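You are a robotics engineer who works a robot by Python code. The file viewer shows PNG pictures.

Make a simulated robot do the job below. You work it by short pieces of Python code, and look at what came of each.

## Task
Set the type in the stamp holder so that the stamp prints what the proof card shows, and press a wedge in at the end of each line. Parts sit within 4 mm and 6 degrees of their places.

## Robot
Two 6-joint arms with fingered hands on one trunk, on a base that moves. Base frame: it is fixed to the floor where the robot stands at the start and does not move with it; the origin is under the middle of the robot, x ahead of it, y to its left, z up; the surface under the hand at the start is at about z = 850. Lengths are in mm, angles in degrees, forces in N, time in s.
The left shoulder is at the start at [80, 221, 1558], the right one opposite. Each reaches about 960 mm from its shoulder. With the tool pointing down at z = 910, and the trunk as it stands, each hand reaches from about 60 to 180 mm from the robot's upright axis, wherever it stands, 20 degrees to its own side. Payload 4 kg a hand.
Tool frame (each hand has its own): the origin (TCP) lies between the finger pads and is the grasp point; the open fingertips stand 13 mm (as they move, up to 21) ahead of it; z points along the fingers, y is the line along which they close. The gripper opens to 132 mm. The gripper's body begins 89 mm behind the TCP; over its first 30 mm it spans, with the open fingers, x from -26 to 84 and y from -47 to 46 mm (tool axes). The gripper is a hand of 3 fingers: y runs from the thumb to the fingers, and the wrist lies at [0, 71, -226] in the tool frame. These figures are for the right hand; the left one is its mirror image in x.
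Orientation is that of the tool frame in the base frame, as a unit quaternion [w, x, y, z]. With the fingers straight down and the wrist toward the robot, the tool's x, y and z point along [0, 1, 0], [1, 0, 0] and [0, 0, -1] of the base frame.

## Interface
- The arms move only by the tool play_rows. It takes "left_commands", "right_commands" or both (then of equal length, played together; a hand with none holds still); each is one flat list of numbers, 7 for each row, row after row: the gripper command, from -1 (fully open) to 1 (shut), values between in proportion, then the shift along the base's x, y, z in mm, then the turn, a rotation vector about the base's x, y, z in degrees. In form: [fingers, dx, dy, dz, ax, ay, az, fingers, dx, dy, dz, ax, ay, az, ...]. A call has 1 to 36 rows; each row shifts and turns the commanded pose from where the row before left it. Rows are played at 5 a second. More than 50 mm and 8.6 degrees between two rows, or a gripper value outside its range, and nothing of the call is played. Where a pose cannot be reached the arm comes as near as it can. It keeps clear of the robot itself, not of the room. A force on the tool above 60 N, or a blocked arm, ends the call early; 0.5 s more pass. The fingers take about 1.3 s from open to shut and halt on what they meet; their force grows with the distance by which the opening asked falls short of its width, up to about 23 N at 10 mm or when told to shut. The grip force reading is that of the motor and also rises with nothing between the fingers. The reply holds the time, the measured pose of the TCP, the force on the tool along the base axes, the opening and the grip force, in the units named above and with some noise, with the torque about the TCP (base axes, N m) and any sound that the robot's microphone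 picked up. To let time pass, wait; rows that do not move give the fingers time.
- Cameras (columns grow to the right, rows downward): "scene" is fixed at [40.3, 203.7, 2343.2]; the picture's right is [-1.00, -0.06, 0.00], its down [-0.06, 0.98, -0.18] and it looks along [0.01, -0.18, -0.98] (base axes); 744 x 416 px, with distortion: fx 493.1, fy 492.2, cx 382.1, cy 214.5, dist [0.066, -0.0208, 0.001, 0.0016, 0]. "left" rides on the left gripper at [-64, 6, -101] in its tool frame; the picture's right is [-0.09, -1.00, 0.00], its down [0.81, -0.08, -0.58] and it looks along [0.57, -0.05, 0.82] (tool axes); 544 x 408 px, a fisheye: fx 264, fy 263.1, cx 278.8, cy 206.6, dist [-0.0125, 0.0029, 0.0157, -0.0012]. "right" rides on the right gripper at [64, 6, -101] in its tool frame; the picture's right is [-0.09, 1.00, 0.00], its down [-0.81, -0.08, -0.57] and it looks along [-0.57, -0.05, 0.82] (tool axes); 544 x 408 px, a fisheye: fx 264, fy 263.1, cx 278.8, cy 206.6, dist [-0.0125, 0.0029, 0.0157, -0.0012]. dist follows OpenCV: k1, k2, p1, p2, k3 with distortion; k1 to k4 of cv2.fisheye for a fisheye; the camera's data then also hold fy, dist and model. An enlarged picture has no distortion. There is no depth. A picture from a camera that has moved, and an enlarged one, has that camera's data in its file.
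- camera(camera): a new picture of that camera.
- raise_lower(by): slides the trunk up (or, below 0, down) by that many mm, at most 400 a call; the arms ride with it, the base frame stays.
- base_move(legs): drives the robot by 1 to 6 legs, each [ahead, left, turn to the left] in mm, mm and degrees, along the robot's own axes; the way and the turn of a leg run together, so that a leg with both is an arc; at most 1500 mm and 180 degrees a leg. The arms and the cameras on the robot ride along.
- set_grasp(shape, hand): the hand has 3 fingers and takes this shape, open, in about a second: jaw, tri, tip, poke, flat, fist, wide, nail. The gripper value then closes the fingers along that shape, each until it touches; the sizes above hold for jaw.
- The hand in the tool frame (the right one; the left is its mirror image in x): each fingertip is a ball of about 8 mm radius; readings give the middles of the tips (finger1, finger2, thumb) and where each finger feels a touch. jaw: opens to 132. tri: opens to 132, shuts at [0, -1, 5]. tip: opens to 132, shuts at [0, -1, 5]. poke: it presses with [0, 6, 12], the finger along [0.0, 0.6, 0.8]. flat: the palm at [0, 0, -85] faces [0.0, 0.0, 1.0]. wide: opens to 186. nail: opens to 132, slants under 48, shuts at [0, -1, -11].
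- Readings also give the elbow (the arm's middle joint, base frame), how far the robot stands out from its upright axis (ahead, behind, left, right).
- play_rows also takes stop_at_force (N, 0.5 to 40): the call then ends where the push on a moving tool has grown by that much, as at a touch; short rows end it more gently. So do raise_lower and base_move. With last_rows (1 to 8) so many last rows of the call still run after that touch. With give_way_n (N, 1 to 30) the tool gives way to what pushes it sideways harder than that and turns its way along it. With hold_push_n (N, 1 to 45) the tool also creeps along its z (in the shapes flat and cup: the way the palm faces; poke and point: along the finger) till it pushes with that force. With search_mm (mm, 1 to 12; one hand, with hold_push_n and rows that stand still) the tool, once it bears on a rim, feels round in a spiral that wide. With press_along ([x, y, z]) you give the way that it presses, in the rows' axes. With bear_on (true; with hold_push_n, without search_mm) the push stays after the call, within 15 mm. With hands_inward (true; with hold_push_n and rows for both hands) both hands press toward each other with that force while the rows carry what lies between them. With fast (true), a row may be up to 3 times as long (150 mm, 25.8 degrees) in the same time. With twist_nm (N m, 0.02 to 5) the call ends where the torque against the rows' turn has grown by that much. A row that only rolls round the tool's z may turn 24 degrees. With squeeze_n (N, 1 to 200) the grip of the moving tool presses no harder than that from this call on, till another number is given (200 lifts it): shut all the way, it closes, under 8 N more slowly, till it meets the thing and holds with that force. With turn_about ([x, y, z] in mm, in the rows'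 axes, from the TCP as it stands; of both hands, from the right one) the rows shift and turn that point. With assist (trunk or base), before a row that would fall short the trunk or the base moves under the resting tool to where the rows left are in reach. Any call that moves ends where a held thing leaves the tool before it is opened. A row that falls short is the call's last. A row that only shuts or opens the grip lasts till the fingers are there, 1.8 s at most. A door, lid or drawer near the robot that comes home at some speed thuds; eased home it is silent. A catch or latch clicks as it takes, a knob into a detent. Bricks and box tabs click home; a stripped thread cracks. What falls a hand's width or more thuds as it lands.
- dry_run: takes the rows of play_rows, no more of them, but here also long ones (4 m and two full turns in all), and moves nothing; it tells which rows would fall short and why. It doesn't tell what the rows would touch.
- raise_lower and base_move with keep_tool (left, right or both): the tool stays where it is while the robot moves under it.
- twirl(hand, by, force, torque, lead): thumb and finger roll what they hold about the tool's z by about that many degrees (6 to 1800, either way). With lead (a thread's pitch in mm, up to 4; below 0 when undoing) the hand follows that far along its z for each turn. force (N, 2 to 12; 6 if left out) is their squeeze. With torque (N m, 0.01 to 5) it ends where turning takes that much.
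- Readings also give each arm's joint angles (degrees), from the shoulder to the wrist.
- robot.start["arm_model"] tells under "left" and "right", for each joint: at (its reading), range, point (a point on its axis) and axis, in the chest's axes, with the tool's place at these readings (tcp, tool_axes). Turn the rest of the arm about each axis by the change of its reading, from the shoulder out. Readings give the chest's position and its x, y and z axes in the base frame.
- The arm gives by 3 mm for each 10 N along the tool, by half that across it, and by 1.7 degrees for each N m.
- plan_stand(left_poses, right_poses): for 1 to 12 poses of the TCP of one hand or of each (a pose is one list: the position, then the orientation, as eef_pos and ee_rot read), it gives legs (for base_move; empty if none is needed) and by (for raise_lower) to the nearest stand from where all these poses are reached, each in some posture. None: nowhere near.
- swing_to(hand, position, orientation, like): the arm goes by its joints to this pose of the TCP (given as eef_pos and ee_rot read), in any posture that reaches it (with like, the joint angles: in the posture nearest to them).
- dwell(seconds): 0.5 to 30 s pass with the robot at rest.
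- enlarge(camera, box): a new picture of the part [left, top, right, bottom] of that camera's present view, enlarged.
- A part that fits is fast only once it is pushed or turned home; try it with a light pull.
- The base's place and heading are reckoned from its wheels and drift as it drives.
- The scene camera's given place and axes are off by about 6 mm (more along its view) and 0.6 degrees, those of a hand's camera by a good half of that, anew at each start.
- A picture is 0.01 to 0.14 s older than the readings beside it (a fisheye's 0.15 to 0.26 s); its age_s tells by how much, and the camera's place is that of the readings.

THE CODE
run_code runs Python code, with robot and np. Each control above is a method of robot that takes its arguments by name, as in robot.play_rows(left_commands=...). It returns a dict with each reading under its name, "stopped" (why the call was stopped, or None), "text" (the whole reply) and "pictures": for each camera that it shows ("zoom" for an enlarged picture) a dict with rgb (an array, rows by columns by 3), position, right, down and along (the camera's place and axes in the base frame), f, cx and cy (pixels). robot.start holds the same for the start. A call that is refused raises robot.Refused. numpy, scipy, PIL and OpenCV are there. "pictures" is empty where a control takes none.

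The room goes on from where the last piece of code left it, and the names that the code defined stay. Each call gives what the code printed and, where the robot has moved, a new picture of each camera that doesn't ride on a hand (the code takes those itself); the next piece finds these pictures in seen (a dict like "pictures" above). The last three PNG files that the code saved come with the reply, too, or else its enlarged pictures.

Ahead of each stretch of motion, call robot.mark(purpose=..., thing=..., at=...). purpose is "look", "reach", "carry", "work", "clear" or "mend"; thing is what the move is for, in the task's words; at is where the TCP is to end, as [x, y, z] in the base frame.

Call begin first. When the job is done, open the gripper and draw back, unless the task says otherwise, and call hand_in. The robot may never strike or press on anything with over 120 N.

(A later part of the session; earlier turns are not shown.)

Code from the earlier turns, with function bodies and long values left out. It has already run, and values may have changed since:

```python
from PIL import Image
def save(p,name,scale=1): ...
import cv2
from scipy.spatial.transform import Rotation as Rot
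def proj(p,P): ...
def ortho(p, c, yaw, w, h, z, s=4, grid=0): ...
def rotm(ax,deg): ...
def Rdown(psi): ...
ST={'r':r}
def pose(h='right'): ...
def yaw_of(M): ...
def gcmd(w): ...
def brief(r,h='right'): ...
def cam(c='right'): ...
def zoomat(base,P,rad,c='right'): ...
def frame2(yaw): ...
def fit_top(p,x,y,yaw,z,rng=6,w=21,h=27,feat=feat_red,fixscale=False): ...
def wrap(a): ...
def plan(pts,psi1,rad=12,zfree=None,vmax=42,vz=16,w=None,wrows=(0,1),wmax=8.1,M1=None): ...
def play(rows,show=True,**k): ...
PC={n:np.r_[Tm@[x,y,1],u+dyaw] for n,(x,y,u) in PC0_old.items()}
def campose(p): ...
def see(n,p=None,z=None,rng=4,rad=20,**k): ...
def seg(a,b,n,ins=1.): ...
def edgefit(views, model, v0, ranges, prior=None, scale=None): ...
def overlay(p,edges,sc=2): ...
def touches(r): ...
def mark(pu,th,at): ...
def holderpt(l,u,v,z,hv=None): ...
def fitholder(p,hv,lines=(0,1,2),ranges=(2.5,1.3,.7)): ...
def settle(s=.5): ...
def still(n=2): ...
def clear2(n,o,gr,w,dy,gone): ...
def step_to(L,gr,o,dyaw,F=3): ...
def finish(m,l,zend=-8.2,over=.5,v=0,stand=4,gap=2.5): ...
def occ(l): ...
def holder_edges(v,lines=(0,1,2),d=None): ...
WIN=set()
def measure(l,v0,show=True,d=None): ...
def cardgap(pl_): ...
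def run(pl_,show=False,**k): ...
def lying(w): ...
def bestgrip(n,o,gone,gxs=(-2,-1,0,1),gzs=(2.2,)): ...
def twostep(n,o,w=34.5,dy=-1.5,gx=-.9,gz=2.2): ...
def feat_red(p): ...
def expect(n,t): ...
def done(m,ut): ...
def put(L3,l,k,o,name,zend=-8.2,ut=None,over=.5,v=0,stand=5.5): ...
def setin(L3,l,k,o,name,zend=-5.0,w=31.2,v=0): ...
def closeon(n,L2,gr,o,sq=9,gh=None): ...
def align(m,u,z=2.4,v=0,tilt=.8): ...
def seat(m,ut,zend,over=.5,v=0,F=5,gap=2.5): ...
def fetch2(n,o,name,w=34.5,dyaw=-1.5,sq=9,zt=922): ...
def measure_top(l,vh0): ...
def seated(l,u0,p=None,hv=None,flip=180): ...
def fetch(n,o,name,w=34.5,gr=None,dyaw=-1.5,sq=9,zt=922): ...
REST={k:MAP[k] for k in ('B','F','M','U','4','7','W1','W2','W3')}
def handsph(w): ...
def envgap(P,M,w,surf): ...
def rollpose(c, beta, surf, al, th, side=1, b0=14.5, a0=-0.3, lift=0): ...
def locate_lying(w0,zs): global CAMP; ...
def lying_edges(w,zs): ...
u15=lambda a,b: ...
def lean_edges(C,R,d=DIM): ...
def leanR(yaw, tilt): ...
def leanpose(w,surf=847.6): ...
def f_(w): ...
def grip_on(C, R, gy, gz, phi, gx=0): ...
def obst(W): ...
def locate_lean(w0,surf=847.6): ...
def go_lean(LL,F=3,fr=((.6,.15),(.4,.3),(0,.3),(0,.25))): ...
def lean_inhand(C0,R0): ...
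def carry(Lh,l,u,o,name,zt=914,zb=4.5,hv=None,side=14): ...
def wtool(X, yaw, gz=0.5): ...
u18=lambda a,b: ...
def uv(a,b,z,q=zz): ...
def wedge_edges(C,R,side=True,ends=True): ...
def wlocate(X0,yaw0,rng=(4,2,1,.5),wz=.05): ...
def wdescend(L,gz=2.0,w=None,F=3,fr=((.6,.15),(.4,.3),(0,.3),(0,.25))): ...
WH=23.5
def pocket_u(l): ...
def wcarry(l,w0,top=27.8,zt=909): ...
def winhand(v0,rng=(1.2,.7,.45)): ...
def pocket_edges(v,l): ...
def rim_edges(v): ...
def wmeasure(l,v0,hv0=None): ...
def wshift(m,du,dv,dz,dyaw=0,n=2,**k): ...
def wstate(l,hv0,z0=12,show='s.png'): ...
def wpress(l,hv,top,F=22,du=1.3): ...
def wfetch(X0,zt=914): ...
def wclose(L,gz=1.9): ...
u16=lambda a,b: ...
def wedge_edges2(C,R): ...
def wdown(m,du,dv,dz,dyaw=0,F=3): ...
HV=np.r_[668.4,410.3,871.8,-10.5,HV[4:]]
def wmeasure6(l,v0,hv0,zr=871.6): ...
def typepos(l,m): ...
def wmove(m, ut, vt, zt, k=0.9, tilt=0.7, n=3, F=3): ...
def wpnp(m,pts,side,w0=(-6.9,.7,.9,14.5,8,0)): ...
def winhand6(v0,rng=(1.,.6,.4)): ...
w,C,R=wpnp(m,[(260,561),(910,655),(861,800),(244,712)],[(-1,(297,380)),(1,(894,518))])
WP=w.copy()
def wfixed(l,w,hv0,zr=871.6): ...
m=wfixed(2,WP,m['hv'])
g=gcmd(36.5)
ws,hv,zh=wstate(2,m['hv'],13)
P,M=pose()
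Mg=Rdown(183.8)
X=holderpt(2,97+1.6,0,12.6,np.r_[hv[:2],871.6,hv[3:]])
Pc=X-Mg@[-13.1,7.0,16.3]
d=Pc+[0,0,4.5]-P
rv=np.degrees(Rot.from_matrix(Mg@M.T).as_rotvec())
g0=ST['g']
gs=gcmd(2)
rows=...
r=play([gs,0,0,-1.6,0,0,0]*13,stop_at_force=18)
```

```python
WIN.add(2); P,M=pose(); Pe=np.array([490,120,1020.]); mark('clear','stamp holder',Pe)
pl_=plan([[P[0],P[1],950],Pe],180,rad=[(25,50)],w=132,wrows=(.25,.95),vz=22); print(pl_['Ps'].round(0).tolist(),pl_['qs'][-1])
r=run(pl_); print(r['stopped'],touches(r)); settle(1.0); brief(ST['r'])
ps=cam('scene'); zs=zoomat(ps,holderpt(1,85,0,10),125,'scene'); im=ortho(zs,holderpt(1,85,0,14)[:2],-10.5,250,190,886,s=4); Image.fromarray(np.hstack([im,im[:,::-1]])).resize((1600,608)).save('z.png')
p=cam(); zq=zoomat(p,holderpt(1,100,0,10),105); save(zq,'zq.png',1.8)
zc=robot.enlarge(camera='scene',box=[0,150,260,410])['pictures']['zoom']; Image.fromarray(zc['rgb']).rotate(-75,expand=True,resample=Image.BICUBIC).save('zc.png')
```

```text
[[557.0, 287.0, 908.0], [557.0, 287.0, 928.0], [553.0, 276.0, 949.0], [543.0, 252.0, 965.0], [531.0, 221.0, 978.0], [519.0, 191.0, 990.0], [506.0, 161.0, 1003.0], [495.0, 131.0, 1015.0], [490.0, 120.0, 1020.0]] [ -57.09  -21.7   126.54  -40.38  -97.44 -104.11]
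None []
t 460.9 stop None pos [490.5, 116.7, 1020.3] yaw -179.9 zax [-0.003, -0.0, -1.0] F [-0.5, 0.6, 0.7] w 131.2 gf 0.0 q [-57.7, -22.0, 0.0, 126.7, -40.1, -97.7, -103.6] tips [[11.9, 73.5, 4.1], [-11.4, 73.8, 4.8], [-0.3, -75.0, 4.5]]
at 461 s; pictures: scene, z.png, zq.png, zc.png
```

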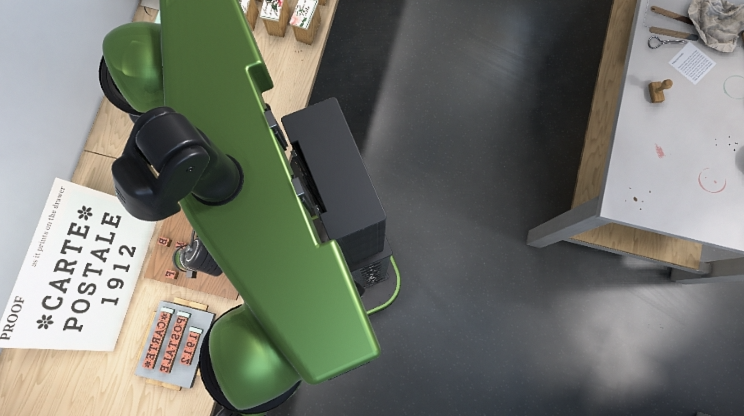

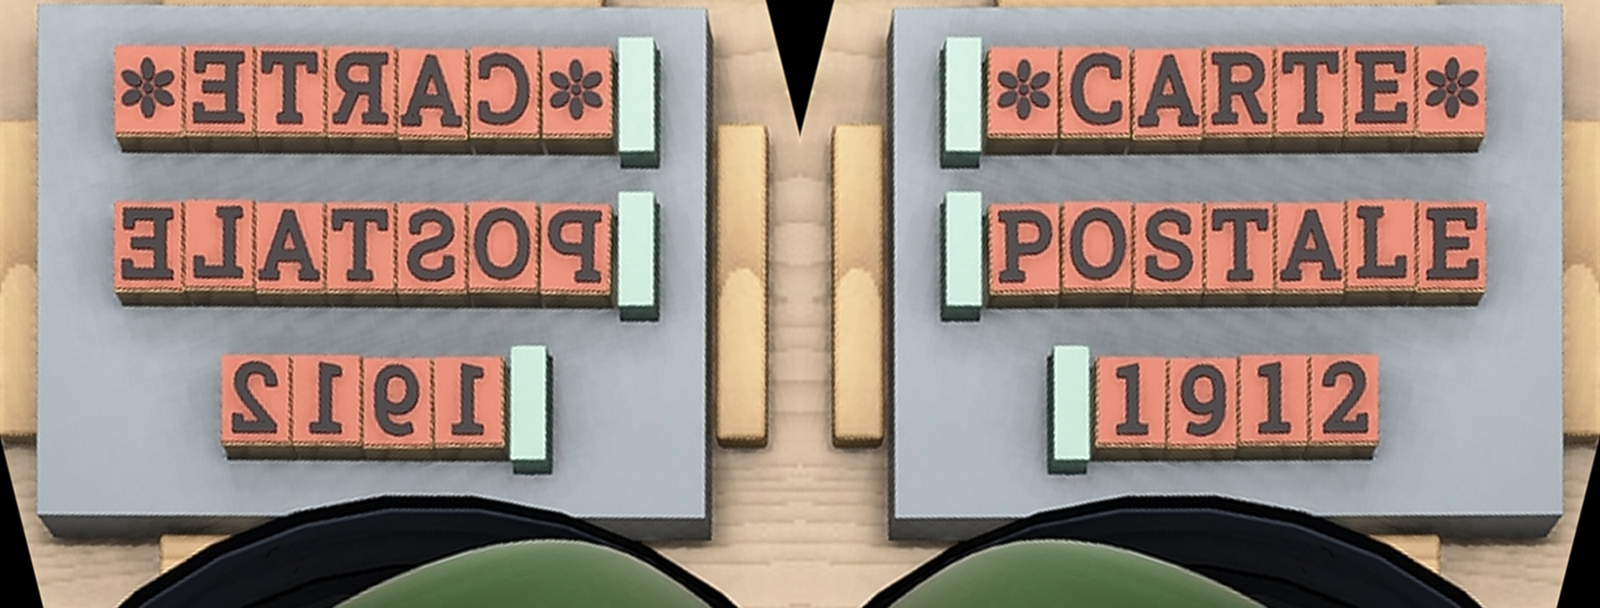

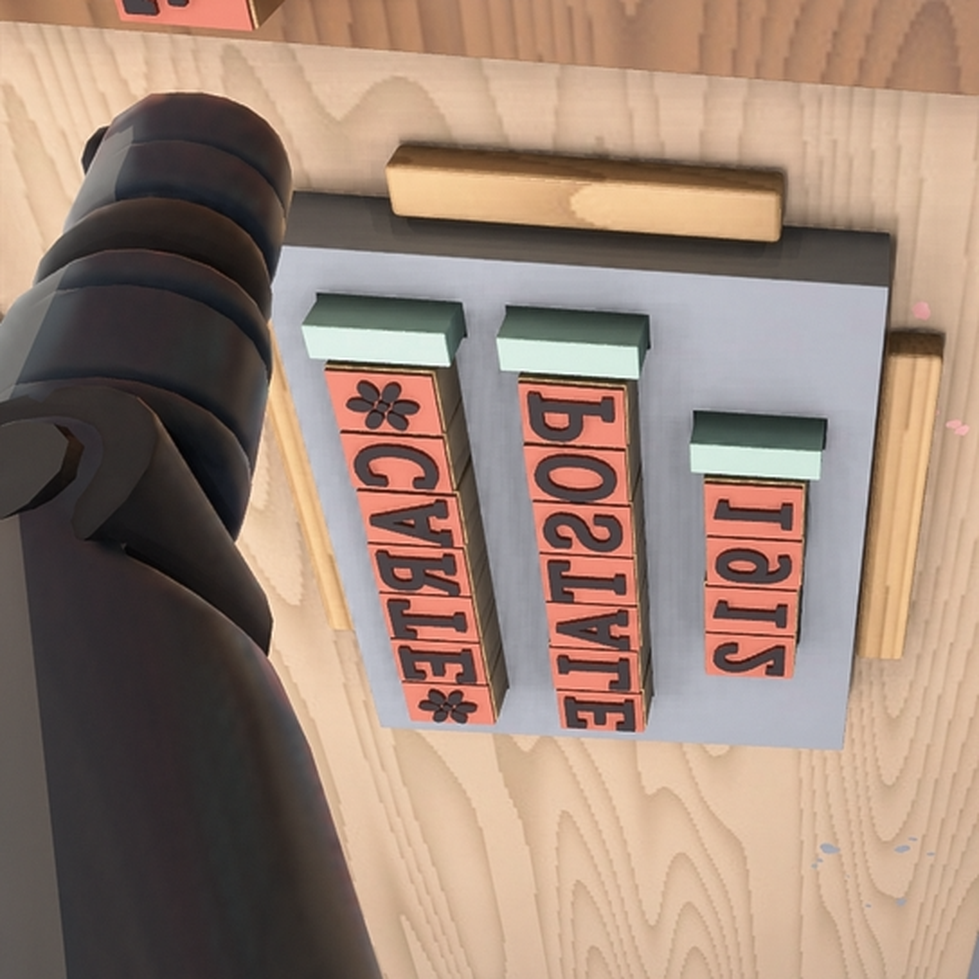

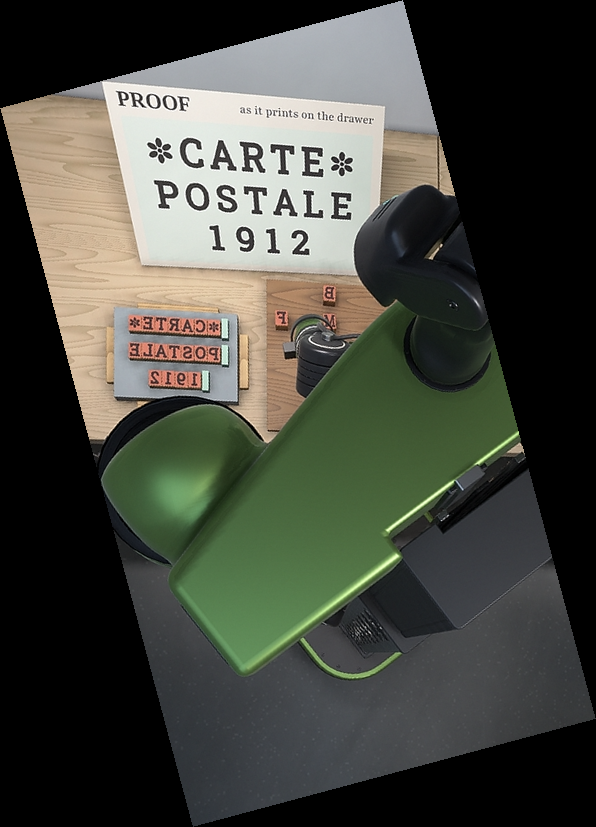

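```python
p=cam(); save(p,'h.png',2)
zz=zoomat(p,holderpt(1,150,0,5),75); hv,info=fitholder(zz,HV,lines=()); print(hv[:4],info)
Bm=np.vstack([frame2(hv[3]),[0,0,1]]); E=[]
for l in (0,1,2):
    Oc=holderpt(l,pocket_u(l),0,0,hv); z_=zoomat(p,Oc+[0,0,6],30)
    def model(w,k):
        C=Oc+np.array([w[0],w[1],w[2]])@Bm; R=Rdown(hv[3]+180+w[3]); base=[(seg([5.9,-17,0],[5.9,17,0],12)*[1,1,0]@R.T+Oc+np.array([w[0],w[1],0])@Bm,R@[1,0,0],'green',1,.02)]
        return wedge_edges(C,R,side=False)+base
    w,info=edgefit([z_],model,[0,0,12,0],(2,1.2,.7)); print('wedge',l,w,round(info['med'],2),info['cnt']); E.append(cv2.resize(overlay(z_,model(w,0),1),(500,400)))
Image.fromarray(np.hstack(E)).save('w.png')
for k,b in REST.items():
    try:
        PC[k][:3]=b; v,sc_,_=see(k,p,rng=6,rad=24); print(k,(v[:2]-b[:2]).round(1),round(wrap(v[2]-b[2]),1),round(sc_))
    except Exception as e: print(k,'not in view')
```

```text
[669.18 412.47 871.92 -10.36] {'n': 82, 'med': 0.011210628276354547, 'cnt': [0, 13, 34, 32]}
wedge 0 [-0.13  0.52 11.94  0.33] 0.05 [15, 16, 1, 8, 7]
wedge 1 [ 0.02  0.36 12.72  0.09] 0.04 [16, 16, 2, 8, 5]
wedge 2 [-0.14  0.19 12.62 -0.02] 0.08 [16, 16, 8, 8, 9]
B [ 0.  -1.2] -0.3 50
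F [ 1.3 -1.4] -1.9 60
M not in view
U not in view
4 not in view
7 not in view
at 461 s; pictures: h.png, w.png
```

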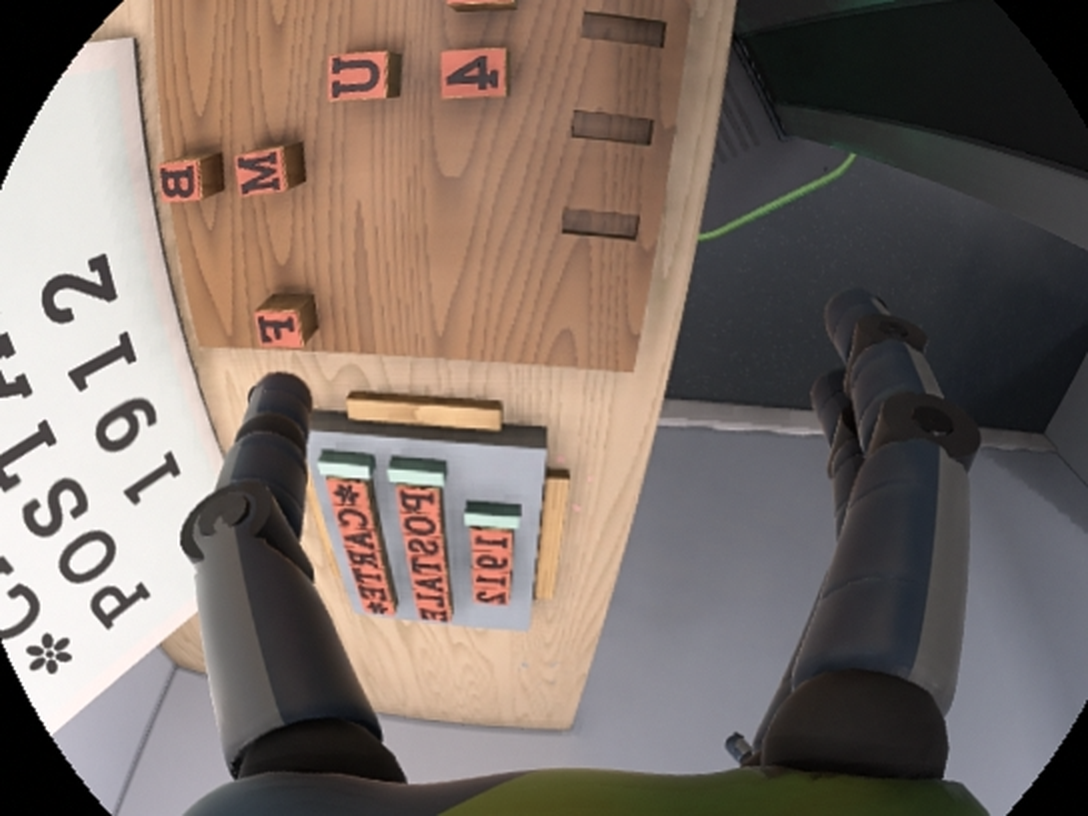

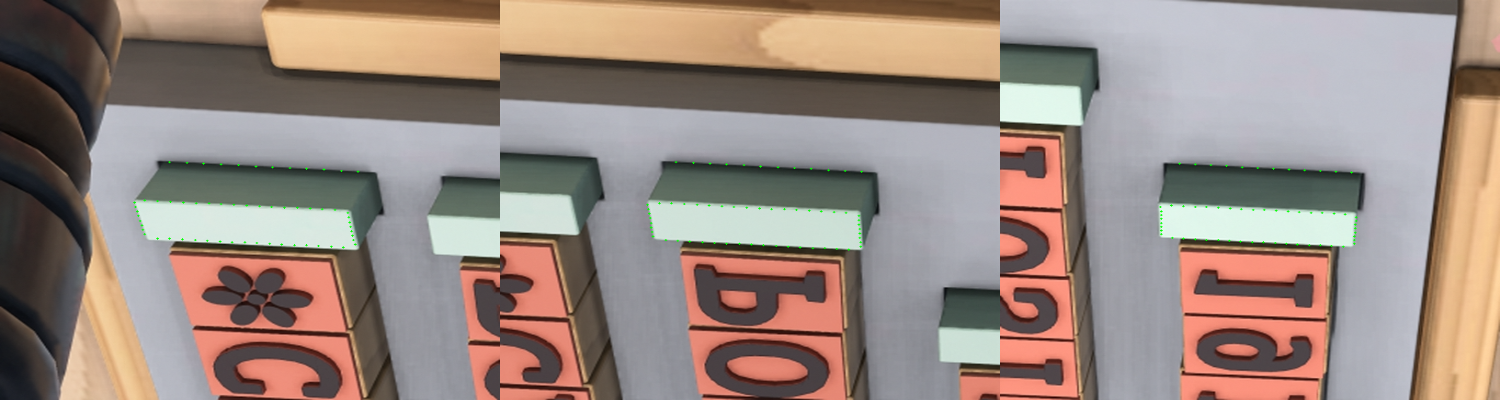

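```python
for k in ('M','U','4'):
    b=REST[k]; z_=zoomat(p,[b[0],b[1],886],24); v,sc_=fit_top(z_,b[0],b[1],b[2],886,rng=6); print(k,(v[:2]-b[:2]).round(1),round(wrap(v[2]-b[2]),1),round(sc_))
im=cv2.resize(p['rgb'],None,fx=3,fy=3,interpolation=cv2.INTER_CUBIC)
for k,b in REST.items():
    Bq=frame2(b[2]); Q=np.array([b[0],b[1],886])+np.array([[11,14],[11,-14],[-11,-14],[-11,14]])@Bq
    cv2.polylines(im,[np.round((proj(p,Q)+.5)*3).astype(np.int32)],True,(0,255,0),1)
Image.fromarray(im[:560,200:1050]).save('h.png')
```

```text
M [-0.3 -1.3] -0.3 52
U [ 0.2 -1. ] -0.3 49
4 [ 0.8 -1. ] -0.3 56
at 461 s; pictures: h.png
```

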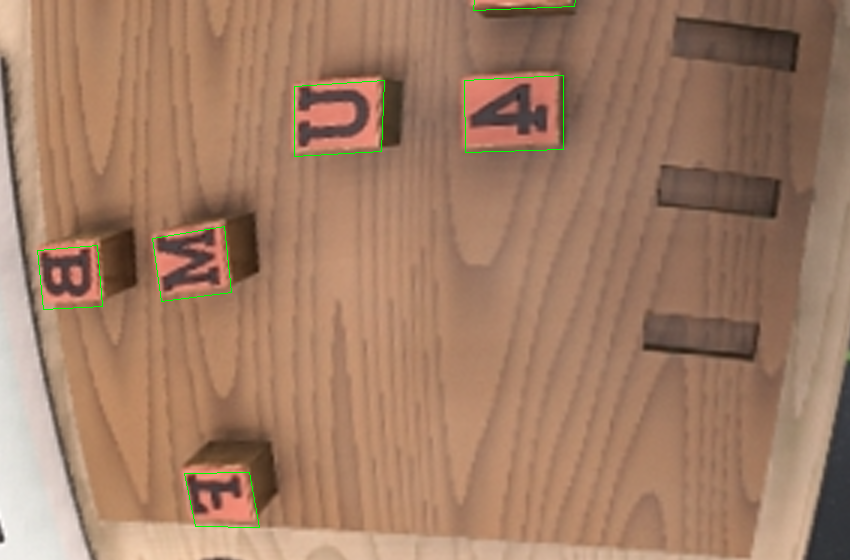

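Request:
hand_in()

```text
Handed in.
```

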